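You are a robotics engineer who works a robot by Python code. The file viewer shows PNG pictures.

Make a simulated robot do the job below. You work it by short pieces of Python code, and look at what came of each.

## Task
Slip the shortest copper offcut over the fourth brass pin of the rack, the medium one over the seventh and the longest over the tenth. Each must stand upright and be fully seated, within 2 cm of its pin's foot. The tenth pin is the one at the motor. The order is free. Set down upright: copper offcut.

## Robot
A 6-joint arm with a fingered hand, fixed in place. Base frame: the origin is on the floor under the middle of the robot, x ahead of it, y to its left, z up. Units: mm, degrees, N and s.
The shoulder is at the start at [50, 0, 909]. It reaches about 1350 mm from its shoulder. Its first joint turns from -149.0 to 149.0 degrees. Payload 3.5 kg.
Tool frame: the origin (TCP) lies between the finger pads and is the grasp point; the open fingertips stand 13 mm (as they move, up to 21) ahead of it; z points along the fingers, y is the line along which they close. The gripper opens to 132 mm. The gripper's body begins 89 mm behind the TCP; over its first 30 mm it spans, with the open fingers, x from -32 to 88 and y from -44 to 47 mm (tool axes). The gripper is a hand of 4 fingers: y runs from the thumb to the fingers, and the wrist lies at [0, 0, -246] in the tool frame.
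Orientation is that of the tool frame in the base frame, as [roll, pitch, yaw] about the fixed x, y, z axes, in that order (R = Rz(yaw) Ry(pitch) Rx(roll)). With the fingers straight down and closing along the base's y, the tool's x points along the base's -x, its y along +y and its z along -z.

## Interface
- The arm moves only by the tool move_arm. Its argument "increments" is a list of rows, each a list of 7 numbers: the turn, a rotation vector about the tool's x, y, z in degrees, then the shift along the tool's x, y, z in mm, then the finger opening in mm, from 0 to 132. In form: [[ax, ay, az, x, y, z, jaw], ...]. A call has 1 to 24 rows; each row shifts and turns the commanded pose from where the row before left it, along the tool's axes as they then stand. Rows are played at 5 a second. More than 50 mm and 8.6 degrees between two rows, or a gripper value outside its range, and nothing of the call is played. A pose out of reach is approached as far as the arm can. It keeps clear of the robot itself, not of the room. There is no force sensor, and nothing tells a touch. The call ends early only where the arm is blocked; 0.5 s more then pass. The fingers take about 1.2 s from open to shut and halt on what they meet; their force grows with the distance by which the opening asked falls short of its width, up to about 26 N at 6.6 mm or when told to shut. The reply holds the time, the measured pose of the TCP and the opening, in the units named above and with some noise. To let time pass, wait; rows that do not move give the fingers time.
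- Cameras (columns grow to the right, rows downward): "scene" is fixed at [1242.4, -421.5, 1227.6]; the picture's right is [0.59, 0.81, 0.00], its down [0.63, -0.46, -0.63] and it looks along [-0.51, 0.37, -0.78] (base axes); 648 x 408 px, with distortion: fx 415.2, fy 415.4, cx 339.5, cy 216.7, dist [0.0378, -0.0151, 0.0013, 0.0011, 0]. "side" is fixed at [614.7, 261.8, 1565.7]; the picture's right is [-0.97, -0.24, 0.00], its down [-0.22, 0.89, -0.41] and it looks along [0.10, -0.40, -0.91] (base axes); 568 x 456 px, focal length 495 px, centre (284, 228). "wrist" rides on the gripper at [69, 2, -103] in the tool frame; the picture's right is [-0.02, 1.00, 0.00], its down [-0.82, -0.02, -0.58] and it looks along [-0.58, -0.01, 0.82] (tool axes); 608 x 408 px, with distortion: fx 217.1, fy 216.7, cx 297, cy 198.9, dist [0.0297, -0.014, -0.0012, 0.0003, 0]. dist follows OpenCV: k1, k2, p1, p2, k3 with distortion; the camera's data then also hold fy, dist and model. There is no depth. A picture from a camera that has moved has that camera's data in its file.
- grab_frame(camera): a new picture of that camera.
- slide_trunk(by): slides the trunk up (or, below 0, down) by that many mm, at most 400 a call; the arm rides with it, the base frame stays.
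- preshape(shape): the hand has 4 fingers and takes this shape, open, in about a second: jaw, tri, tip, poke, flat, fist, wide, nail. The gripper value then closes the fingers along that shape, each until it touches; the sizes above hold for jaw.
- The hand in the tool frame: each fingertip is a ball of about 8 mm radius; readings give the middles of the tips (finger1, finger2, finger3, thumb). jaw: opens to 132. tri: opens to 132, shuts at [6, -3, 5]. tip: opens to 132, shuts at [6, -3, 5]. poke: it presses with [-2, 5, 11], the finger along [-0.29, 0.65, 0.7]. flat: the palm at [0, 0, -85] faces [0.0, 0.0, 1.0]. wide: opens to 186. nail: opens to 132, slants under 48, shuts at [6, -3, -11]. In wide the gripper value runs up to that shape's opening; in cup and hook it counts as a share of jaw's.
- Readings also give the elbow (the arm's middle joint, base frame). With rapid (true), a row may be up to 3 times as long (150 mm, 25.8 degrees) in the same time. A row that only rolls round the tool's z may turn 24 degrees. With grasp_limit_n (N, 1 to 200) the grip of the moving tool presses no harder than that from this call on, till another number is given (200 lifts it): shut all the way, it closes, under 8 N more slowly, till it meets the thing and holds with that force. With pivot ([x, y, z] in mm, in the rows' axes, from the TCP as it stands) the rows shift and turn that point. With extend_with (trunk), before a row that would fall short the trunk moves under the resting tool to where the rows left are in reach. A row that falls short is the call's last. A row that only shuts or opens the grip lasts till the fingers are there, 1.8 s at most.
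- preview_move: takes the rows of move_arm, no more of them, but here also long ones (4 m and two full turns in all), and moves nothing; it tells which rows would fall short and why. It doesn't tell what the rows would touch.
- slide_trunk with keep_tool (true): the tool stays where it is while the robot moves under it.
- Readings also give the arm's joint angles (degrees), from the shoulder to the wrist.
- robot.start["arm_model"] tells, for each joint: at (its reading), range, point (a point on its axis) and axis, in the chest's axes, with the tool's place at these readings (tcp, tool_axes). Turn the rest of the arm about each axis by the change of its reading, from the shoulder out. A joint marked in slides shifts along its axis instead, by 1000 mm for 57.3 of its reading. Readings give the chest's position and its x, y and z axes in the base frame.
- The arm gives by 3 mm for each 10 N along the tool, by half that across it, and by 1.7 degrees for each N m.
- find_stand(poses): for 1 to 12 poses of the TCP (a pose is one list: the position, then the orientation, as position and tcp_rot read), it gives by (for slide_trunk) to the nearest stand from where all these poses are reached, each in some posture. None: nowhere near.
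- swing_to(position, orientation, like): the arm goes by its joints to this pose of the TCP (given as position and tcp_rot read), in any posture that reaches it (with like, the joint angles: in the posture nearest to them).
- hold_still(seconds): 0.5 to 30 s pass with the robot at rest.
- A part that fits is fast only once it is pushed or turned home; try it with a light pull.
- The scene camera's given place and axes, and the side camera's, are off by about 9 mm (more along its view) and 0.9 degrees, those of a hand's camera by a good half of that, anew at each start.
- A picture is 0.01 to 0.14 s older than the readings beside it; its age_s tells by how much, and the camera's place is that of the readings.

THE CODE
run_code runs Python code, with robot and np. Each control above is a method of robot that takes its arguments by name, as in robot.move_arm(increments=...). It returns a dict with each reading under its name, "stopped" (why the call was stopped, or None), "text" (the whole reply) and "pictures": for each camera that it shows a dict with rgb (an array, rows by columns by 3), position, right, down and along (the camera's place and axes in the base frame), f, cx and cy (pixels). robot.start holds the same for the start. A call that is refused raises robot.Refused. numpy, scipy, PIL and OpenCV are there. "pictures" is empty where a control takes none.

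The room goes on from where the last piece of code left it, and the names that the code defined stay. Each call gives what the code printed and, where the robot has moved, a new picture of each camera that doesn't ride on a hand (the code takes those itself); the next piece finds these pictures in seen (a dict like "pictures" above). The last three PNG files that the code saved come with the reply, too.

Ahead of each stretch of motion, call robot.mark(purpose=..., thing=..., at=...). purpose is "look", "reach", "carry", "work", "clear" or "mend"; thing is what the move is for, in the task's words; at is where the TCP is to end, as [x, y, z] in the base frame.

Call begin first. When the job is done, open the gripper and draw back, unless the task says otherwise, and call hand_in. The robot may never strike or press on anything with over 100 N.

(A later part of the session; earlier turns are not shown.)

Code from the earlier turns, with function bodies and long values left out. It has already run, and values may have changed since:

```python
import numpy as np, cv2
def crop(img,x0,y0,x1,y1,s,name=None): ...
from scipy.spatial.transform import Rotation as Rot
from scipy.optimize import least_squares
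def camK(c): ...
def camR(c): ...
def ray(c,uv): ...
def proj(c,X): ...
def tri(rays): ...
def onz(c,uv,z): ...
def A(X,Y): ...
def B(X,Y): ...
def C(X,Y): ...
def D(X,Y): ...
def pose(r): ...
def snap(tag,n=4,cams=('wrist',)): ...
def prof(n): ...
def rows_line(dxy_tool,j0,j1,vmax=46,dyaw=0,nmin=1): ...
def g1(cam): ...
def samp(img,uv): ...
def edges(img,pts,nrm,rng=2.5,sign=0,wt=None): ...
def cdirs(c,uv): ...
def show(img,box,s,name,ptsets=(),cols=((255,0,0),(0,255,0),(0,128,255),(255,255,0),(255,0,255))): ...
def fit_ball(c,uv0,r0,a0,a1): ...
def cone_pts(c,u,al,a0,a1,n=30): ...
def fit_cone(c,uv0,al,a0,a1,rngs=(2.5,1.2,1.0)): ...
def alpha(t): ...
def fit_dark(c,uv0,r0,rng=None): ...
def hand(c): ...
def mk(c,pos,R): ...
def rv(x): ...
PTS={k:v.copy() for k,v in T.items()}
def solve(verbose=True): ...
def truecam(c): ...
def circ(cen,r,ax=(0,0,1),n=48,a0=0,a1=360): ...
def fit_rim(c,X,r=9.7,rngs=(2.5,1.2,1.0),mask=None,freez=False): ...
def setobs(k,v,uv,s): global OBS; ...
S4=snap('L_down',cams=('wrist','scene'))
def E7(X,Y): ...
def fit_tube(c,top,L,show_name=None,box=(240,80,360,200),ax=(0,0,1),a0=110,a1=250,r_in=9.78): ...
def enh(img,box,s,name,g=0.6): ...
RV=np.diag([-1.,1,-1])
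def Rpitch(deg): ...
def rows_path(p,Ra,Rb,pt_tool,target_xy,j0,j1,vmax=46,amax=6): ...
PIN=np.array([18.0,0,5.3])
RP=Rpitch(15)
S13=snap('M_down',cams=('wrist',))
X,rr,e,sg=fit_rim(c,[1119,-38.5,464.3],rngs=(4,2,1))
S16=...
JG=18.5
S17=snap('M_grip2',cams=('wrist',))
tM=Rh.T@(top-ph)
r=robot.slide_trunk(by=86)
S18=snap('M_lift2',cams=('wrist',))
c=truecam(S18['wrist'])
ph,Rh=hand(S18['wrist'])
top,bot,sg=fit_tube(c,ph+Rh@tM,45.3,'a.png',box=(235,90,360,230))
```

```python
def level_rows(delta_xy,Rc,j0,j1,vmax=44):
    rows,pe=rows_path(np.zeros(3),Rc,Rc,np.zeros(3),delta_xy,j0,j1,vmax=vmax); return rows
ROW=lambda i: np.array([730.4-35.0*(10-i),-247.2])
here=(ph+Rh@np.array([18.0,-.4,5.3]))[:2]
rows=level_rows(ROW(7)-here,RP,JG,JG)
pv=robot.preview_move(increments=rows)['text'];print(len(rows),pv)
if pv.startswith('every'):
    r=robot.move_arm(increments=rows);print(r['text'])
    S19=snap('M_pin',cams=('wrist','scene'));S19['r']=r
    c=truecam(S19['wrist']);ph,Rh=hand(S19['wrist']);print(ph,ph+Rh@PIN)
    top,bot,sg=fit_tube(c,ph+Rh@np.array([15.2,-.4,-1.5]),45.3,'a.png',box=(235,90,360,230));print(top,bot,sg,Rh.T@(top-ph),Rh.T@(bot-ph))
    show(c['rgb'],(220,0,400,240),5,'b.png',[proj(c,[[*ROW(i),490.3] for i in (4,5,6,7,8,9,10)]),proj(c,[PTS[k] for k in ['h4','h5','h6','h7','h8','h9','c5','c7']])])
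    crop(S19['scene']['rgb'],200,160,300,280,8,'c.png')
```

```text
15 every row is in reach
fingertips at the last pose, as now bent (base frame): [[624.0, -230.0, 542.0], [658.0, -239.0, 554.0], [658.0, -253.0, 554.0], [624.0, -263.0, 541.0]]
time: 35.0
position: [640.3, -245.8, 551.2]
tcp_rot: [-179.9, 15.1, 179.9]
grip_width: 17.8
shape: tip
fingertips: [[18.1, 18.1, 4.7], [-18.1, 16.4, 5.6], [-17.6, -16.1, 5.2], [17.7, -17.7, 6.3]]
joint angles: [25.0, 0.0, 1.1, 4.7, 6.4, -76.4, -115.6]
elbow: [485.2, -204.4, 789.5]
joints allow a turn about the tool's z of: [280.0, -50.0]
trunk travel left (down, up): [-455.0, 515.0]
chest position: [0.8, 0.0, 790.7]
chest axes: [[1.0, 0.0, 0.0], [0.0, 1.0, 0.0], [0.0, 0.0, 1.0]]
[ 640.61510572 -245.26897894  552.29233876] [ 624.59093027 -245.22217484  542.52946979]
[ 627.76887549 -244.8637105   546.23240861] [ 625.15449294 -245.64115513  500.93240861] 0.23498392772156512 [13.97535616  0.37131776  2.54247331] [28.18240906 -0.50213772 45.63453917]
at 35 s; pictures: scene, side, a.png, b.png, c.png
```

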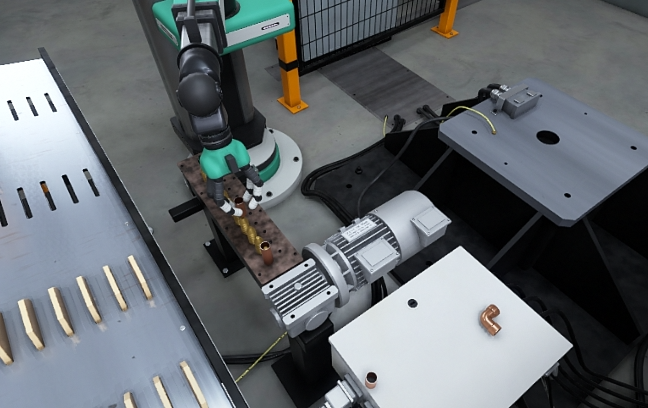

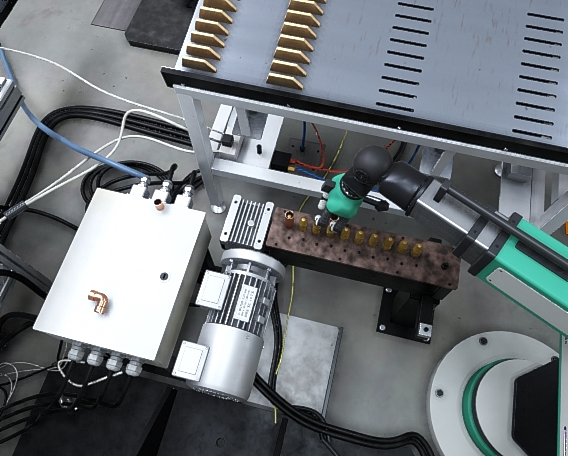

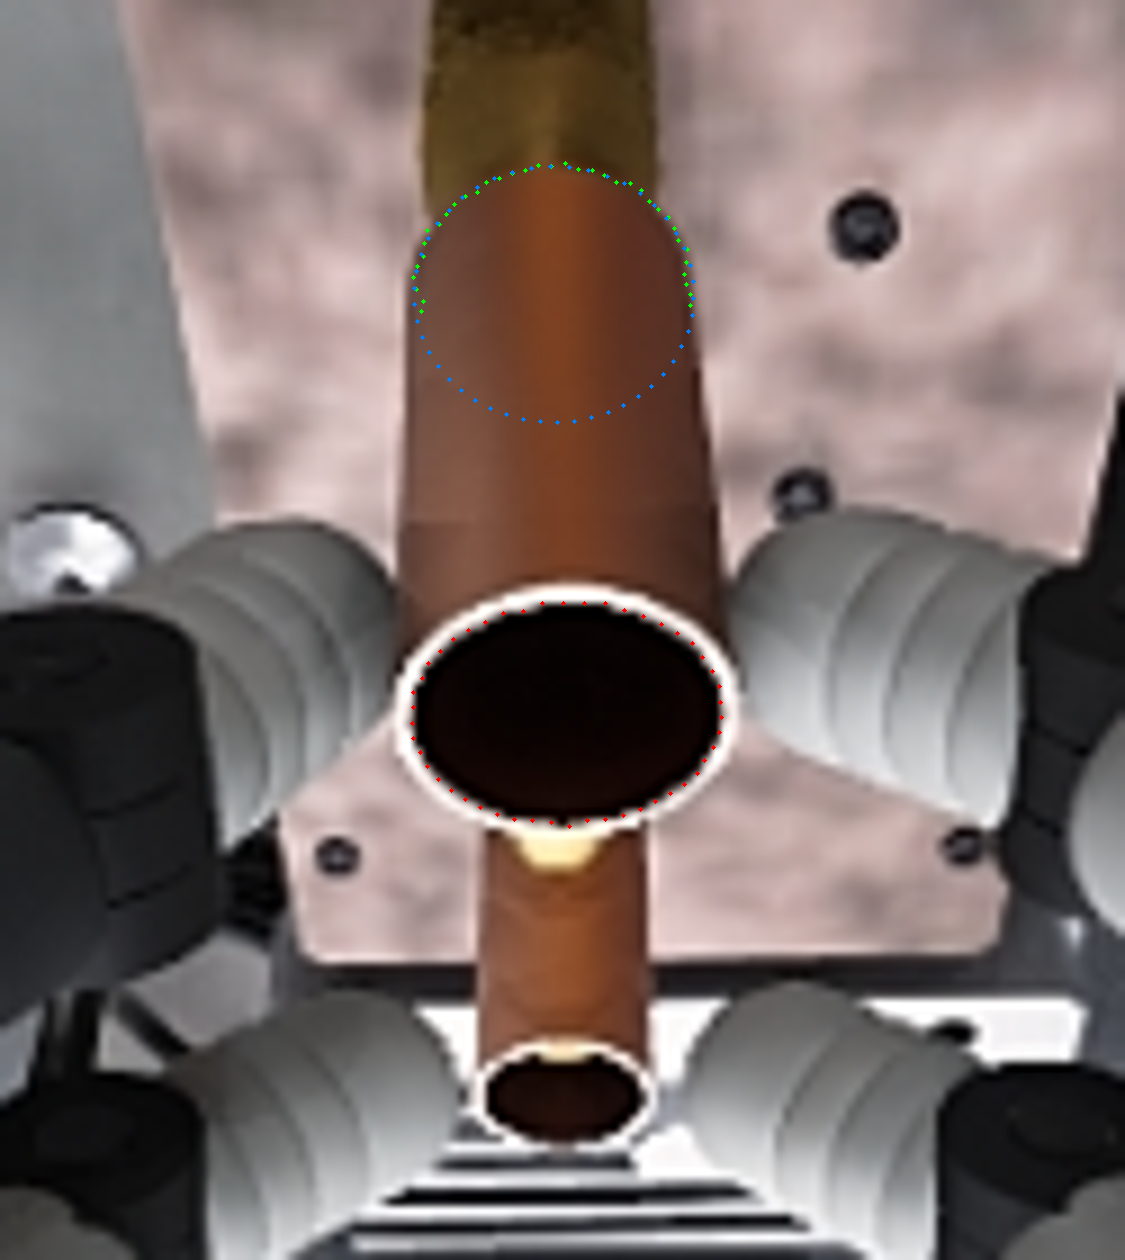

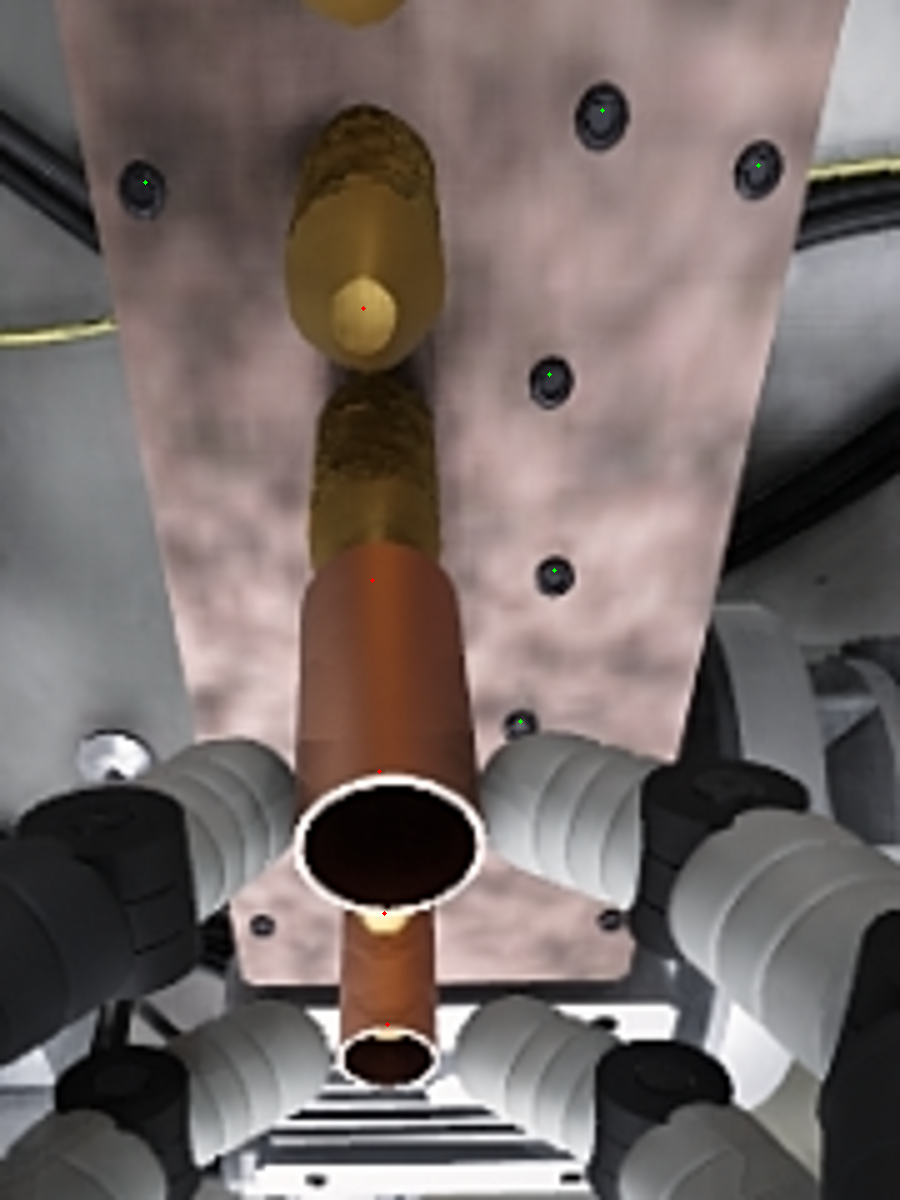

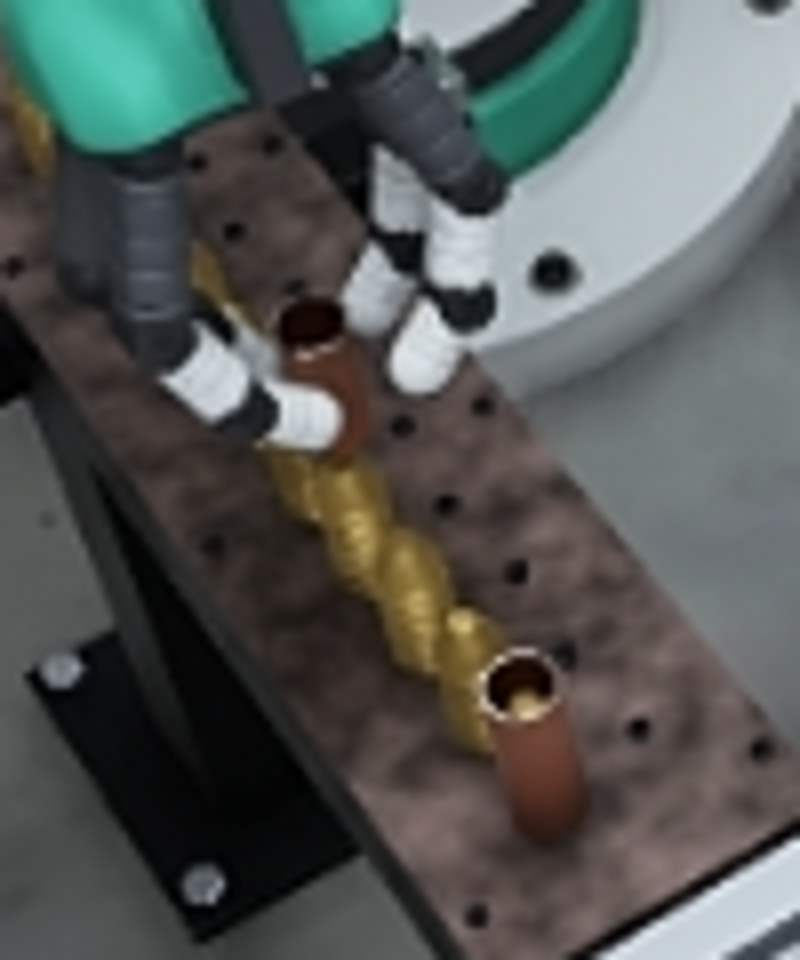

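```python
def fit_ridge(c,X,r=None,z=None,rng=2.0,ax=(0,0,1)):
    """fit the bright middle line of the rim; fix r or z"""
    X=np.array(X,float); rr=r or 10.35
    if z is not None: X[2]=z
    for it in range(3):
        pts=proj(c,circ(X,rr,ax));cen=proj(c,X)[0]
        tg=np.roll(pts,-1,0)-np.roll(pts,1,0);n=np.c_[tg[:,1],-tg[:,0]];n/=np.linalg.norm(n,axis=1)[:,None]
        t=np.arange(-rng,rng+.01,.05);v=samp(c['rgb'].astype(float),pts[:,None]+t[None,:,None]*n[:,None])[...,2]
        wgt=np.clip(v-(v.max(1,keepdims=True)-35),0,None);off=(wgt*t).sum(1)/wgt.sum(1);e=pts+off[:,None]*n
        ok=v.max(1)>170;e=e[ok]
        def f(x):
            Q=np.array([onz(c,u,X[2] if r is None else x[2]) for u in e]);return np.linalg.norm(Q[:,:2]-x[:2],axis=1)-(x[2] if r is None else r)
        s=least_squares(f,[X[0],X[1],rr if r is None else X[2]],loss='soft_l1',f_scale=.15);X[:2]=s.x[:2]
        if r is None: rr=s.x[2]
        else: X[2]=s.x[2]
    return X,rr,e
for S,z in ((S13,464.5),(S16,464.5),(S4,479.7)):
    cc=truecam(S['wrist']);X,rr,e=fit_ridge(cc,[1119,-39,z] if z<470 else [986.6,11.4,z],z=z);print('standing',X,rr)
for S in (S16,S17,S18,S19):
    cc=truecam(S['wrist']);pp,RR=hand(S['wrist'])
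    X0=fit_rim(cc,pp+RR@np.array([15.2,-.4,-1.5]),r=9.78,rngs=(3,1.5,1),freez=True)[0]
    X,rr,e=fit_ridge(cc,X0,r=10.45);print(S['tag'],(X-(pp+RR@PIN)).round(2))
def E5(X,Y): return (220+X/5,Y/5)
for k,uv,z in [('p6',E5(364,317),490.3),('h6',E5(602,117),440.3),('h7',E5(551,381),440.3),('h8',E5(555,576),440.3),('c5',E5(758,170),440.3),('c7',E5(142,189),440.3),('c1',E5(611,920),440.3),('c2',E5(263,925),440.3)]:
    print(k,(onz(c,uv,z)-PTS[k]).round(2))
print(PTS['p6'],PTS['p7'])
```

```text
standing [1119.15230074  -39.18751926  464.5       ] 10.607615338695386
standing [1119.07556678  -38.83386719  464.5       ] 10.514831761829033
standing [986.71704884  11.2315905  479.7       ] 10.649081606045097
M_down2 [-0.24  0.37  9.58]
M_grip2 [ 0.09 -0.29  9.55]
M_lift2 [ 1.99 -0.38  6.1 ]
M_pin [3.15 0.34 3.87]
p6 [ 0.88 -0.57  0.02]
h6 [ 0.78  0.09 -0.04]
h7 [1.08 0.3  0.02]
h8 [ 1.18  0.18 -0.03]
c5 [0.48 0.02 0.02]
c7 [ 0.74 -0.61  0.06]
c1 [1.37 0.45 0.  ]
c2 [ 1.13  0.33 -0.02]
[ 590.38453572 -246.54059214  490.28156724] [ 625.66418745 -246.76222909  490.28096889]
at 35 s; pictures: none, as the robot has not moved
```

```python
rows=level_rows(np.array([0.8,-1.6]),RP,JG,JG);print(rows)
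r=robot.move_arm(increments=rows)
r=robot.slide_trunk(by=-61);print(r['text'])
S20=snap('M_seat',cams=('wrist','scene'));S20['r']=r
c=truecam(S20['wrist']);ph,Rh=hand(S20['wrist']);print(ph,ph+Rh@PIN)
top,bot,sg=fit_tube(c,ph+Rh@np.array([14.5,0,1.5]),45.3,'a.png',box=(235,70,360,230));print(top,bot,sg,Rh.T@(top-ph),Rh.T@(bot-ph))
crop(S20['scene']['rgb'],200,160,300,280,8,'c.png')
```

```text
[[0.0, 0.0, 0.0, -0.7727406610312518, -1.6, 0.20705523608201584, 18.5]]
time: 36.9
position: [639.7, -247.2, 489.5]
tcp_rot: [-179.9, 15.0, 179.8]
grip_width: 17.8
shape: tip
fingertips: [[18.1, 18.1, 4.7], [-18.1, 16.4, 5.6], [-17.6, -16.1, 5.2], [17.5, -16.5, 6.1]]
joint angles: [25.1, 0.0, 1.2, 4.7, 6.4, -76.5, -115.7]
elbow: [486.0, -206.9, 726.4]
trunk travel left (down, up): [-394.0, 576.0]
chest position: [0.8, -0.0, 728.7]
chest axes: [[1.0, 0.0, 0.0], [0.0, 1.0, 0.0], [0.0, 0.0, 1.0]]
[ 640.45318655 -248.61728623  489.3447177 ] [ 624.43341251 -248.60419185  479.57452484]
[ 625.81602409 -248.34191765  487.46432236] [ 623.88181835 -248.77844327  442.16432236] 0.508920133941024 [14.62638473  0.25528909 -1.965181  ] [28.19719461 -0.13200805 41.29802307]
at 37 s; pictures: scene, side, a.png, c.png
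```

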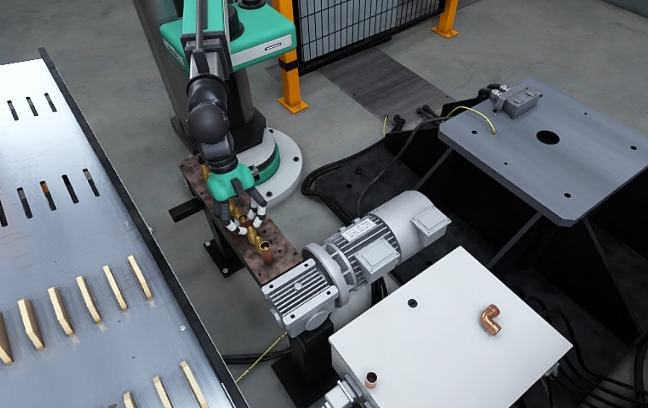

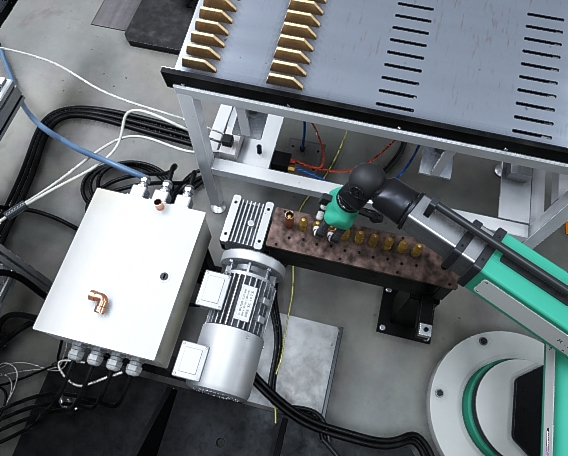

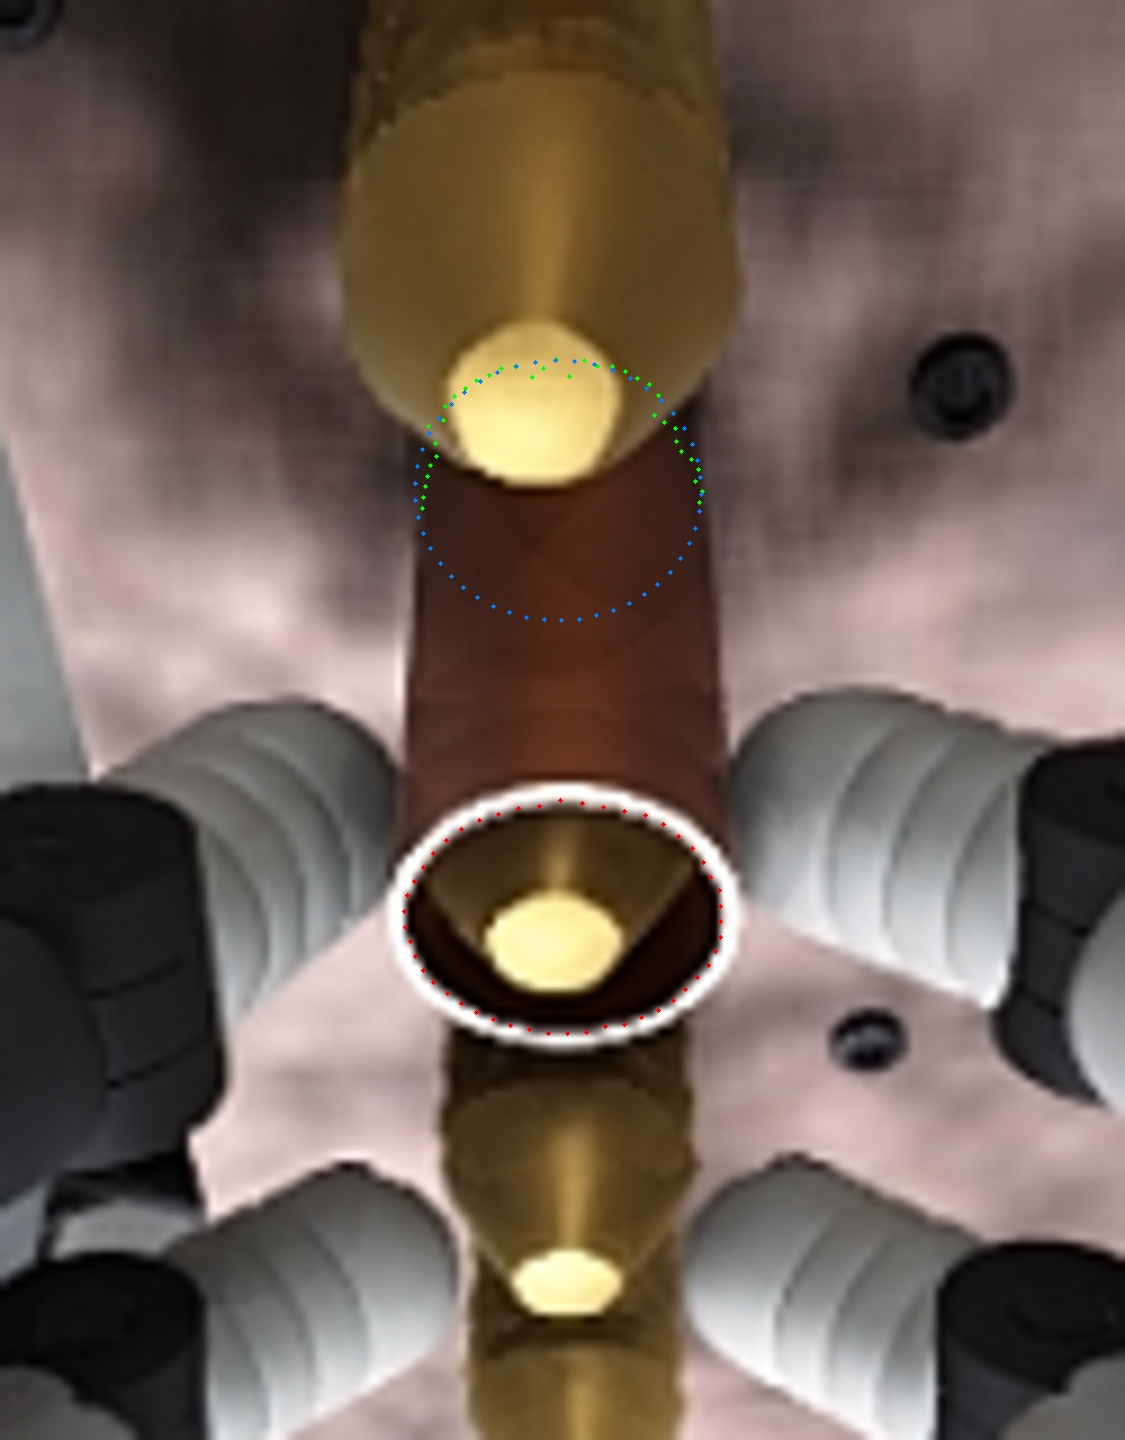

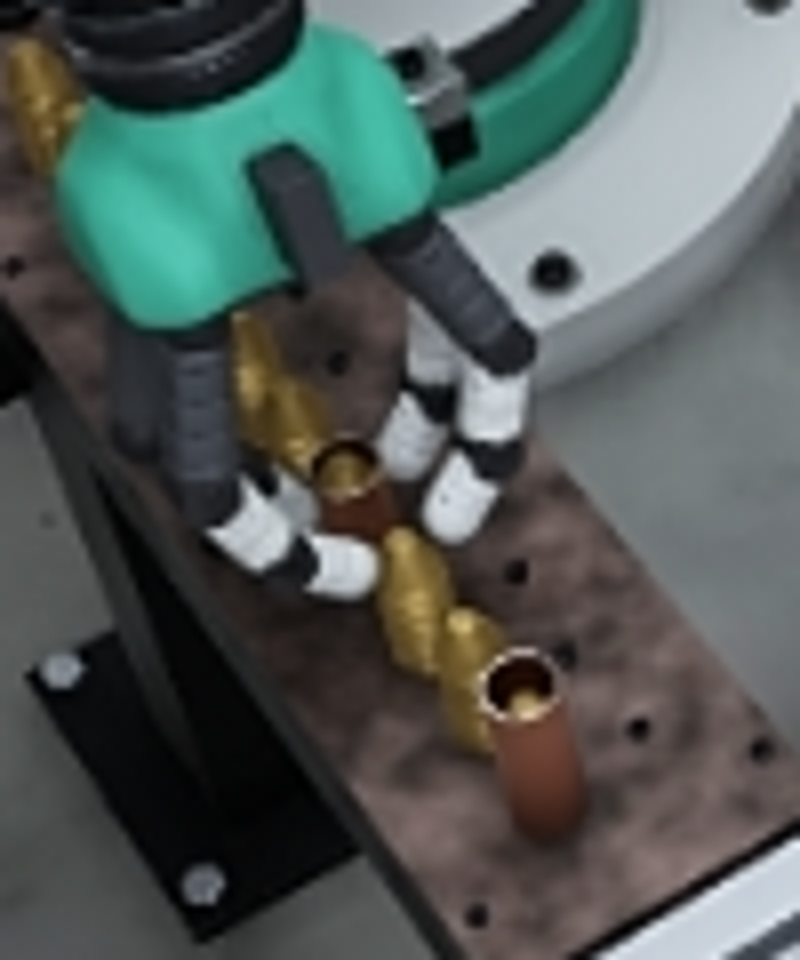

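```python
robot.mark(purpose='clear',thing='medium copper offcut',at=[640,-247,527])
r=robot.move_arm(increments=[[0,0,0,0,0,0,44]])
S21=snap('M_rel',cams=('wrist',));S21['r']=r
r=robot.slide_trunk(by=38);print(r['text'])
S22=snap('M_up',cams=('wrist','scene','side'));S22['r']=r
for S,nm in ((S21,'a.png'),(S22,'b.png')):
    c=truecam(S['wrist']);ph,Rh=hand(S['wrist']);print(ph,ph+Rh@PIN)
    X0=fit_rim(c,[625.6,-247.5,486],r=9.78,rngs=(3,1.5,1),freez=True)[0]
    X,rr,e=fit_ridge(c,X0,r=10.55);print(X0,X)
    show(c['rgb'],(235,60,360,230),8,nm,[e,proj(c,circ([X[0],X[1],440],11))])
crop(S22['scene']['rgb'],200,160,300,280,8,'c.png')
```

```text
time: 39.0
position: [640.6, -249.6, 530.2]
tcp_rot: [-179.9, 15.0, 179.8]
grip_width: 43.4
shape: tip
fingertips: [[18.1, 30.1, 6.0], [-18.0, 29.8, 5.5], [-17.8, -30.1, 4.6], [18.1, -29.9, 5.6]]
joint angles: [25.1, 0.0, 1.2, 4.7, 6.4, -76.5, -115.7]
elbow: [487.3, -205.2, 768.4]
trunk travel left (down, up): [-432.0, 538.0]
chest position: [0.9, 0.5, 768.2]
chest axes: [[1.0, 0.0, 0.0001], [0.0, 1.0, 0.0], [-0.0001, 0.0, 1.0]]
[ 640.44395799 -248.61762389  489.4341952 ] [ 624.42313219 -248.60234773  479.66573026]
[ 624.67251756 -248.42874253  484.23028633] [ 626.09071043 -248.48654662  482.68004993]
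[ 641.63175354 -246.58905338  529.41920181] [ 625.60965492 -246.55927262  519.65285813]
[ 626.36330562 -246.35890077  484.39792184] [ 627.43839411 -246.40996817  482.81902305]
at 39 s; pictures: scene, side, a.png, b.png, c.png
```

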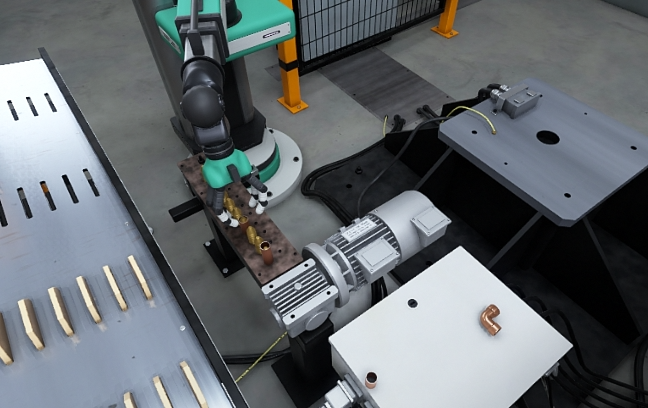

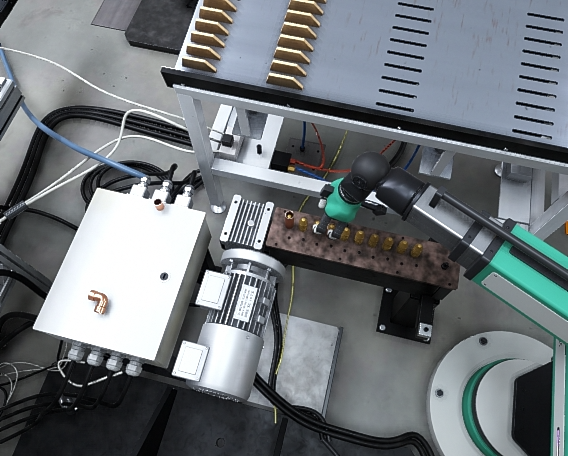

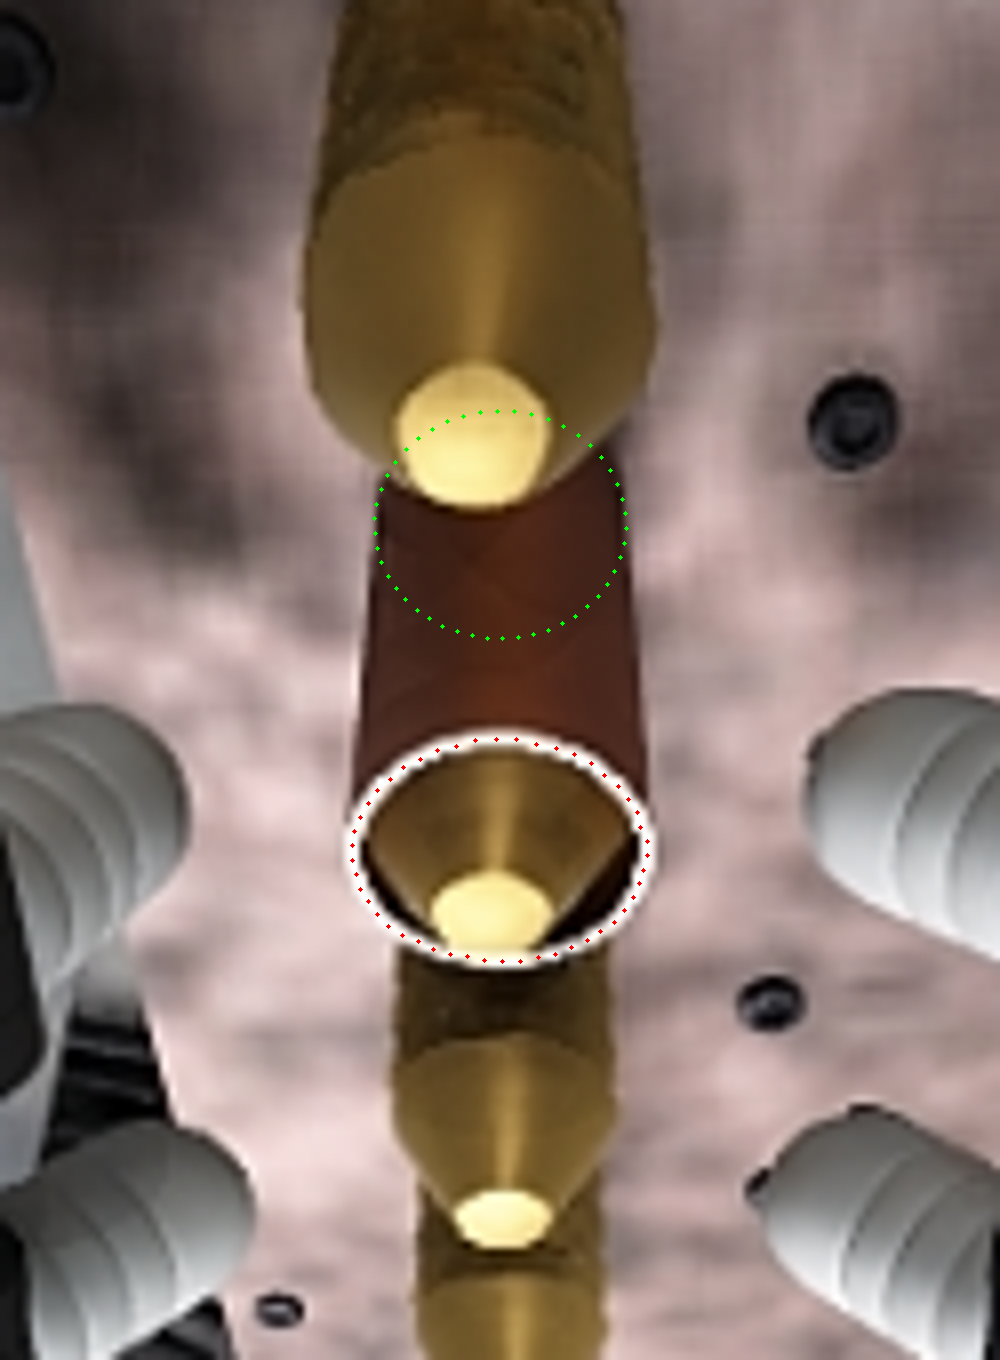

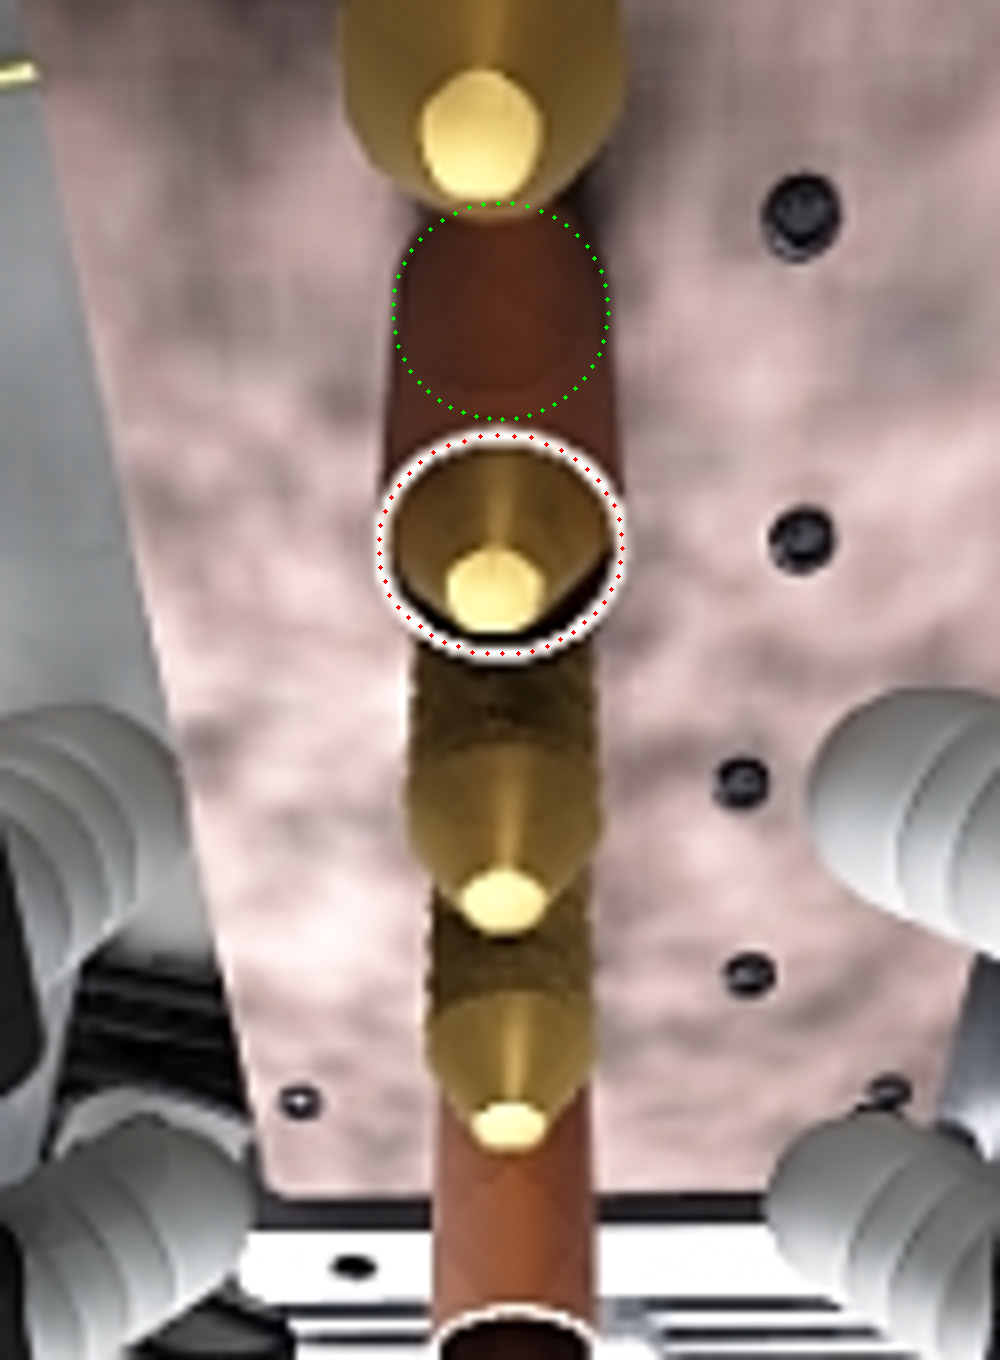

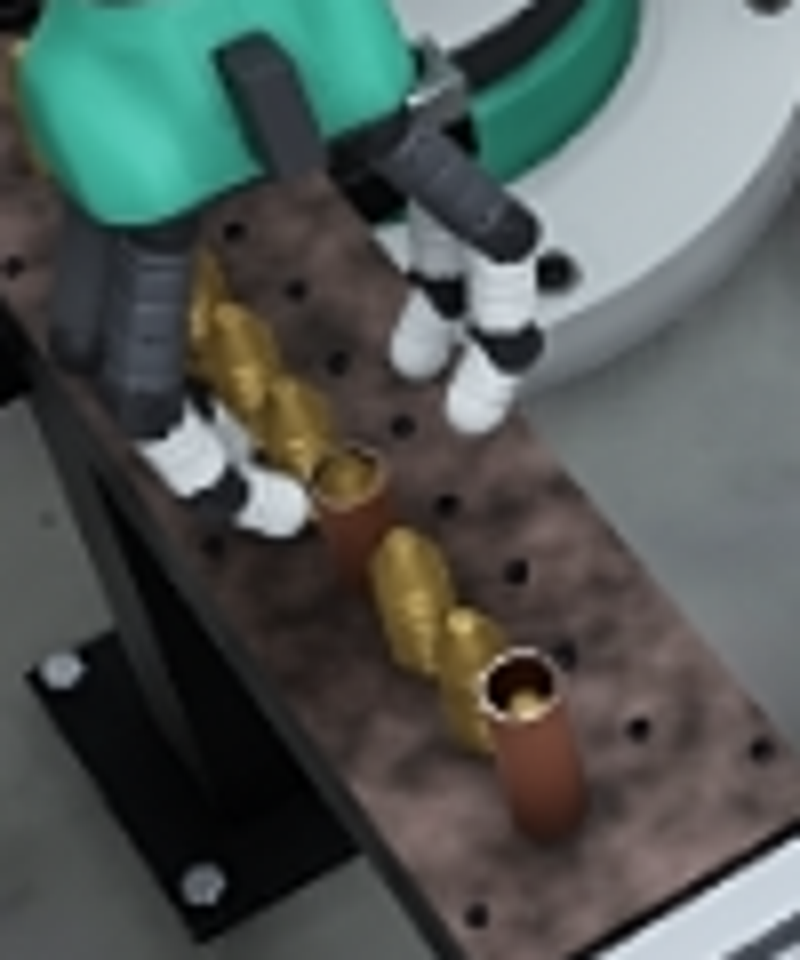

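```python
here=np.array([625.0,-247.7])
rows=level_rows(PTS['Stop'][:2]+[0.3,0]-here,RP,44,44,vmax=46)
pv=robot.preview_move(increments=rows)['text'];print(len(rows),pv)
if pv.startswith('every'):
    robot.mark(purpose='reach',thing='shortest copper offcut',at=[1084,-225,449])
    r=robot.move_arm(increments=rows);print(r['text'])
    S23=snap('S_over',cams=('wrist','scene'));S23['r']=r
    c=truecam(S23['wrist']);ph,Rh=hand(S23['wrist']);print(ph,Rot.from_matrix(RV.T@Rh).as_rotvec(degrees=True),ph+Rh@PIN)
    X,rr,e,sg=fit_rim(c,PTS['Stop'],rngs=(4,2,1));print(X,rr,sg)
    show(c['rgb'],(210,40,390,200),7,'a.png',[e,proj(c,circ([X[0],X[1],419],11))])
    crop(c['rgb'],0,0,608,408,2,'c.png')
```

```text
12 every row is in reach
fingertips at the last pose, as now bent (base frame): [[1070.0, -196.0, 519.0], [1104.0, -196.0, 529.0], [1104.0, -256.0, 529.0], [1070.0, -256.0, 519.0]]
time: 41.7
position: [1085.8, -226.0, 529.1]
tcp_rot: [-179.9, 14.8, 179.8]
grip_width: 43.4
shape: tip
fingertips: [[18.1, 30.1, 6.0], [-18.0, 29.8, 5.5], [-17.8, -30.1, 4.6], [18.1, -29.9, 5.6]]
joint angles: [13.1, 0.0, 13.3, 16.4, 3.3, -75.6, -103.3]
elbow: [922.9, -203.3, 765.5]
joints allow a turn about the tool's z of: [270.0, -60.0]
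trunk travel left (down, up): [-432.0, 538.0]
chest position: [0.5, -0.8, 767.0]
chest axes: [[1.0, 0.0, 0.0], [0.0, 1.0, 0.0], [0.0, 0.0, 1.0]]
[1085.31677365 -226.30531661  527.8655184 ] [  0.03130572 -14.74441215   0.19095596] [1069.25848183 -226.25236885  518.15889899]
[1068.65588312 -226.15630944  448.94014944] 9.81283744512874 0.08578347640598051
at 42 s; pictures: scene, side, a.png, c.png
```

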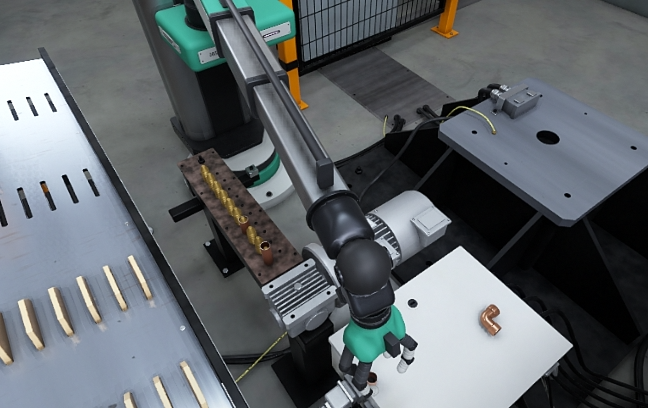

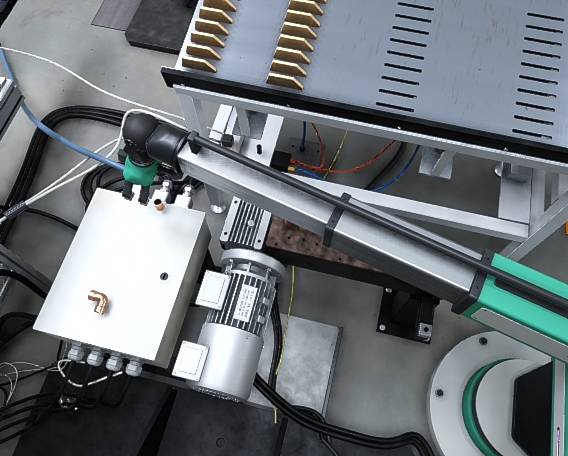

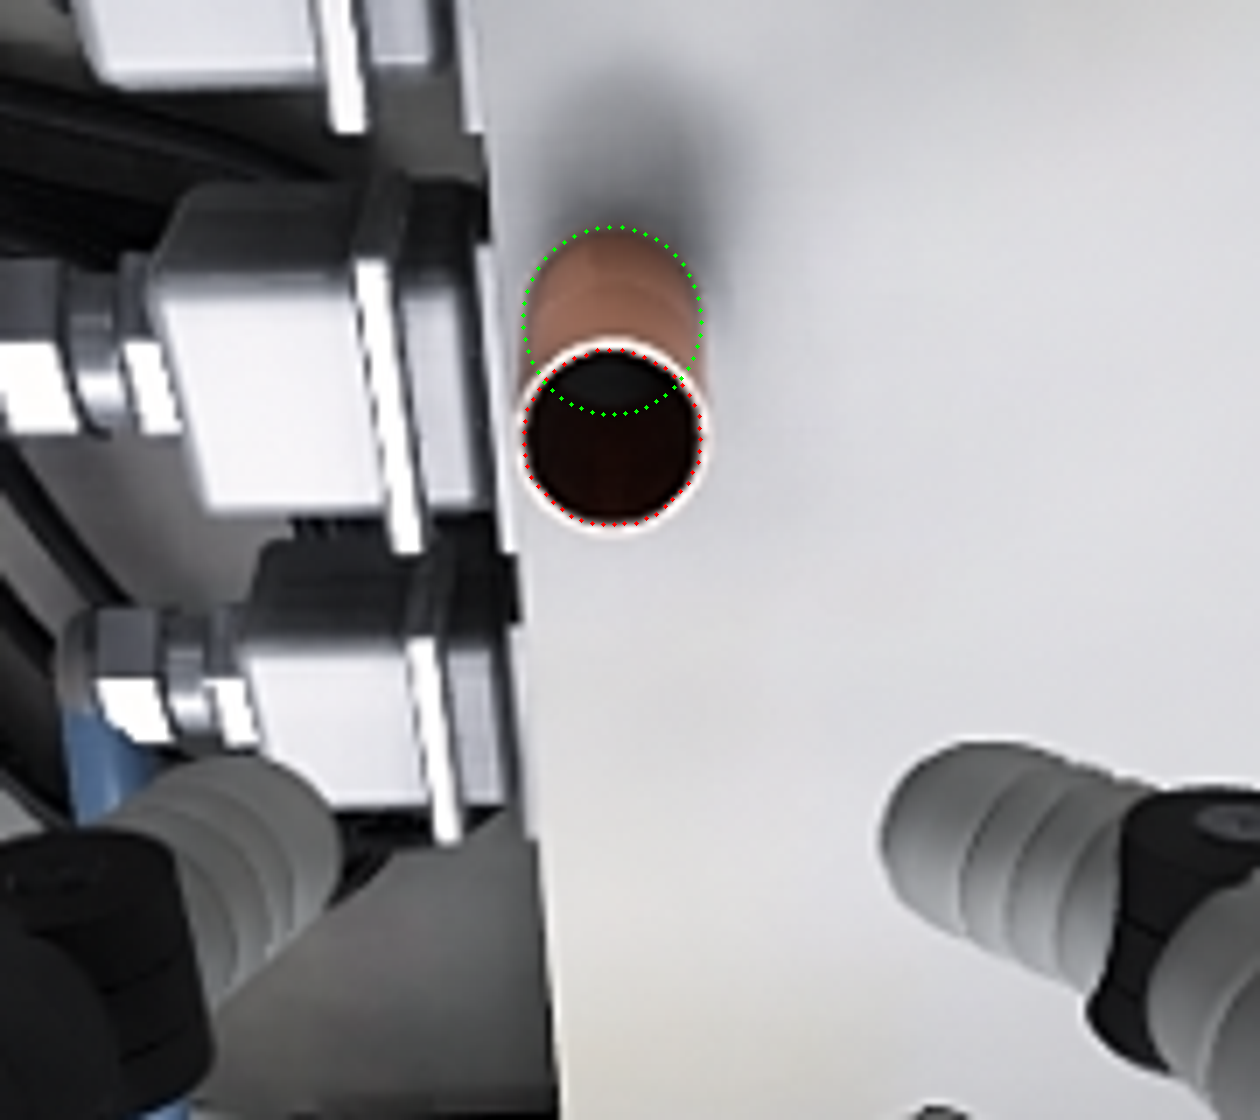

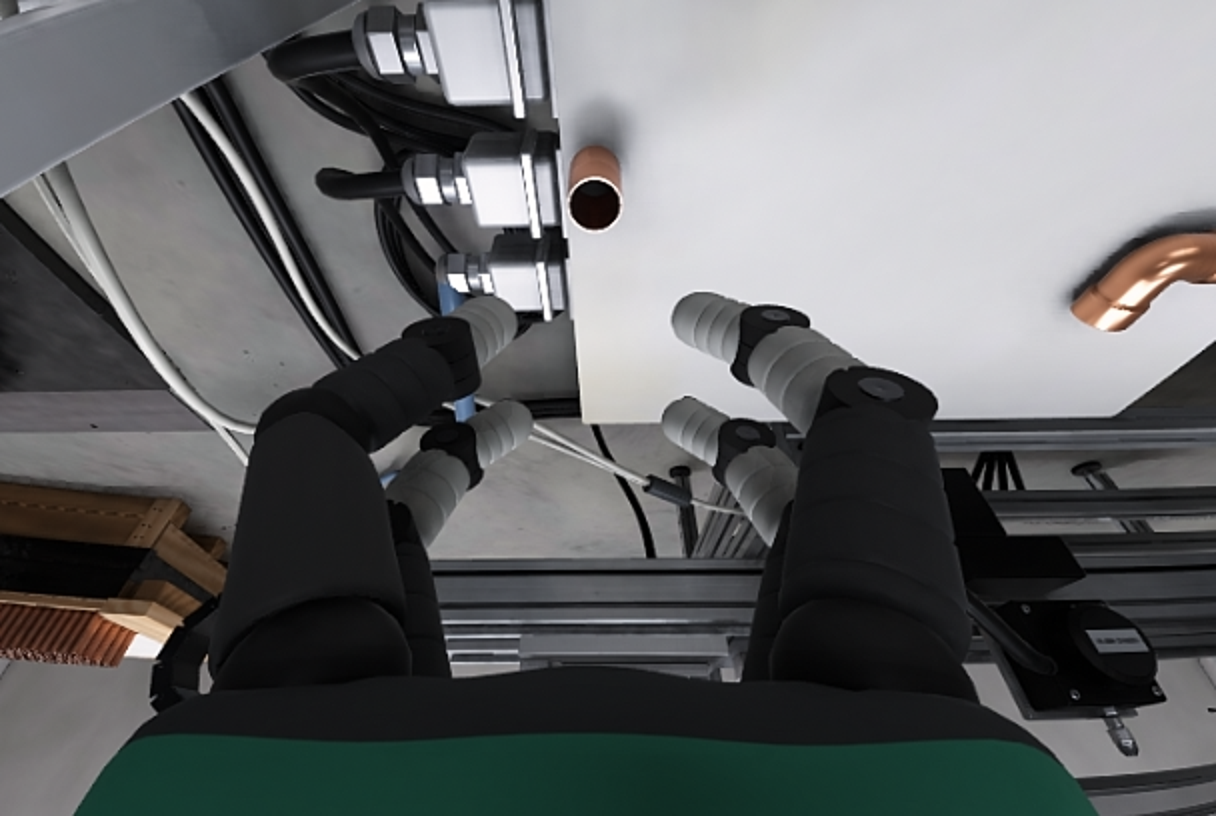

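```python
r=robot.slide_trunk(by=-79.5);print(r['text'])
S24=snap('S_down',cams=('wrist',));S24['r']=r
c=truecam(S24['wrist']);ph,Rh=hand(S24['wrist']);print(ph,ph+Rh@PIN)
top,bot,sg=fit_tube(c,[1068.6,-226.1,449],30,'a.png',box=(235,90,360,230));print(top,bot,sg,top-(ph+Rh@PIN))
```

```text
time: 43.1
position: [1085.0, -226.0, 450.6]
tcp_rot: [-179.9, 15.0, 179.8]
grip_width: 43.4
shape: tip
fingertips: [[18.1, 30.1, 6.0], [-18.0, 29.8, 5.5], [-17.8, -30.1, 4.6], [18.1, -29.9, 5.6]]
joint angles: [13.1, 0.0, 13.3, 16.4, 3.4, -75.4, -103.4]
elbow: [926.0, -205.8, 689.1]
trunk travel left (down, up): [-352.0, 618.0]
chest position: [0.6, -1.1, 687.3]
chest axes: [[1.0, 0.0, 0.0], [0.0, 1.0, 0.0], [0.0, 0.0, 1.0]]
[1086.55552448 -226.45478804  448.14879967] [1070.53659877 -226.40695794  438.37732428]
[1070.03722083 -226.44073383  449.485559  ] [1070.39486089 -226.40681933  419.485559  ] 0.1648060256006036 [-0.49937794 -0.03377588 11.10823472]
at 43 s; pictures: scene, side, a.png
```

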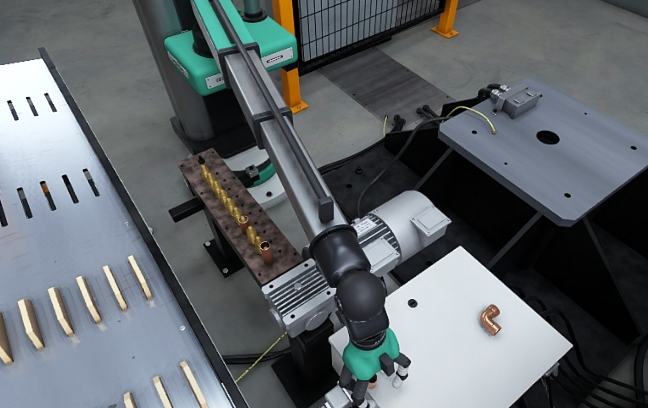

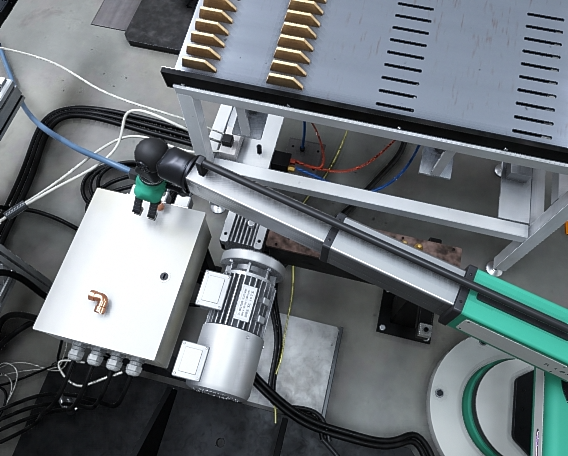

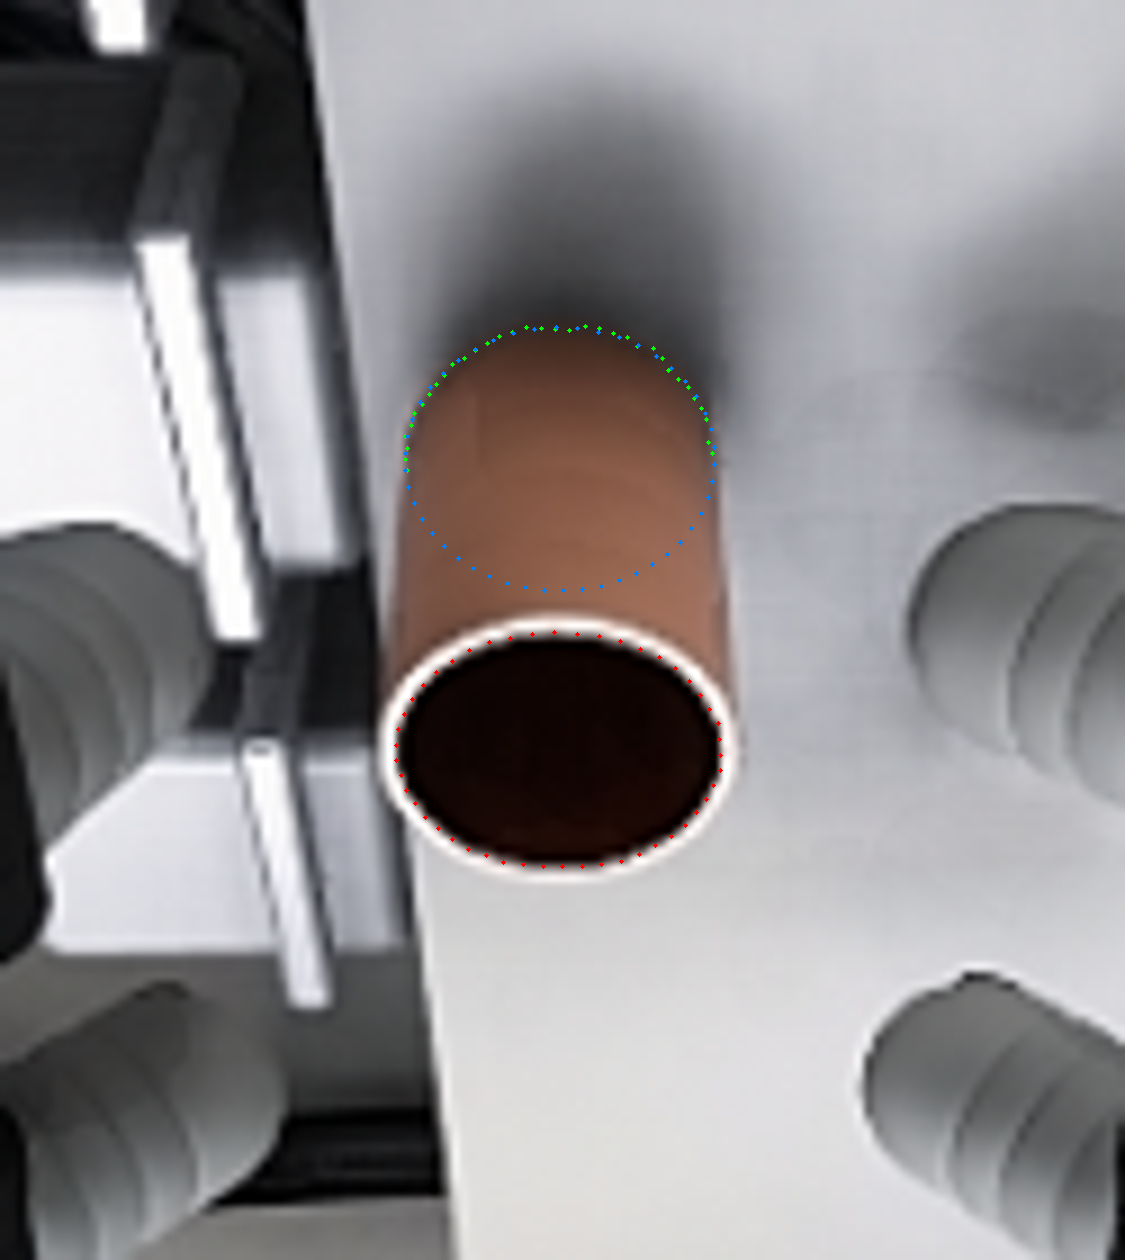

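```python
JG=18.5
r=robot.move_arm(increments=[[0,0,0,0,0,0,27],[0,0,0,0,0,0,JG]]);print(r['text'])
S25=snap('S_grip',cams=('wrist',));S25['r']=r
c=truecam(S25['wrist']);ph,Rh=hand(S25['wrist'])
top,bot,sg=fit_tube(c,[1070,-226.4,449.4],30,'b.png',box=(235,90,360,230));print(top,bot,sg,top-(ph+Rh@PIN))
ft=np.array(r['fingertips']);gap=ft[0,1]-ft[3,1]-16;print('gap',gap)
if gap<19:
    tS=Rh.T@(top-ph)
    robot.mark(purpose='carry',thing='shortest copper offcut',at=[537,-247,478])
    r=robot.slide_trunk(by=96);print(r['text'])
    S26=snap('S_lift',cams=('wrist',));S26['r']=r
    c=truecam(S26['wrist']);ph,Rh=hand(S26['wrist']);print(ph,ph+Rh@PIN)
    top,bot,sg=fit_tube(c,ph+Rh@tS,30,'a.png',box=(235,90,360,230));print(top,bot,sg,top-(ph+Rh@PIN))
```

```text
time: 44.9
position: [1084.9, -226.0, 450.6]
tcp_rot: [-180.0, 14.9, 179.8]
grip_width: 19.0
shape: tip
fingertips: [[18.2, 14.6, 4.1], [-17.6, 6.6, 0.2], [-18.2, -5.2, 1.2], [17.7, -17.0, 3.6]]
joint angles: [13.1, 0.0, 13.3, 16.4, 3.4, -75.4, -103.3]
elbow: [926.0, -205.8, 689.1]
joints allow a turn about the tool's z of: [270.0, -60.0]
trunk travel left (down, up): [-352.0, 618.0]
chest position: [0.6, -1.1, 687.3]
chest axes: [[1.0, 0.0, 0.0], [0.0, 1.0, 0.0], [0.0, 0.0, 1.0]]
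[1070.0378896  -227.37202605  449.45022613] [1070.32525649 -226.9010612   419.45022613] 0.17425847111008777 [-0.45944288 -0.97139007 11.106461  ]
gap 15.600000000000001
time: 46.5
position: [1084.1, -226.5, 544.4]
tcp_rot: [-180.0, 14.9, 179.8]
grip_width: 17.3
shape: tip
fingertips: [[17.9, 16.2, 5.1], [-18.3, 13.6, 5.6], [-17.6, -13.5, 5.2], [17.7, -18.3, 5.3]]
joint angles: [13.1, 0.0, 13.3, 16.4, 3.4, -75.5, -103.4]
elbow: [922.9, -204.7, 783.6]
trunk travel left (down, up): [-448.0, 522.0]
chest position: [-0.0, 0.8, 782.1]
chest axes: [[1.0, 0.0, 0.0], [0.0, 1.0, 0.0], [0.0, 0.0, 1.0]]
[1085.52663437 -226.72413217  544.31097813] [1069.50405842 -226.67830981  534.54547967]
[1069.92158279 -226.85779412  543.46573868] [1069.74954325 -227.04081298  513.46573868] 0.11387612560430803 [ 0.41752437 -0.17948431  8.92025901]
at 47 s; pictures: scene, side, b.png, a.png
```

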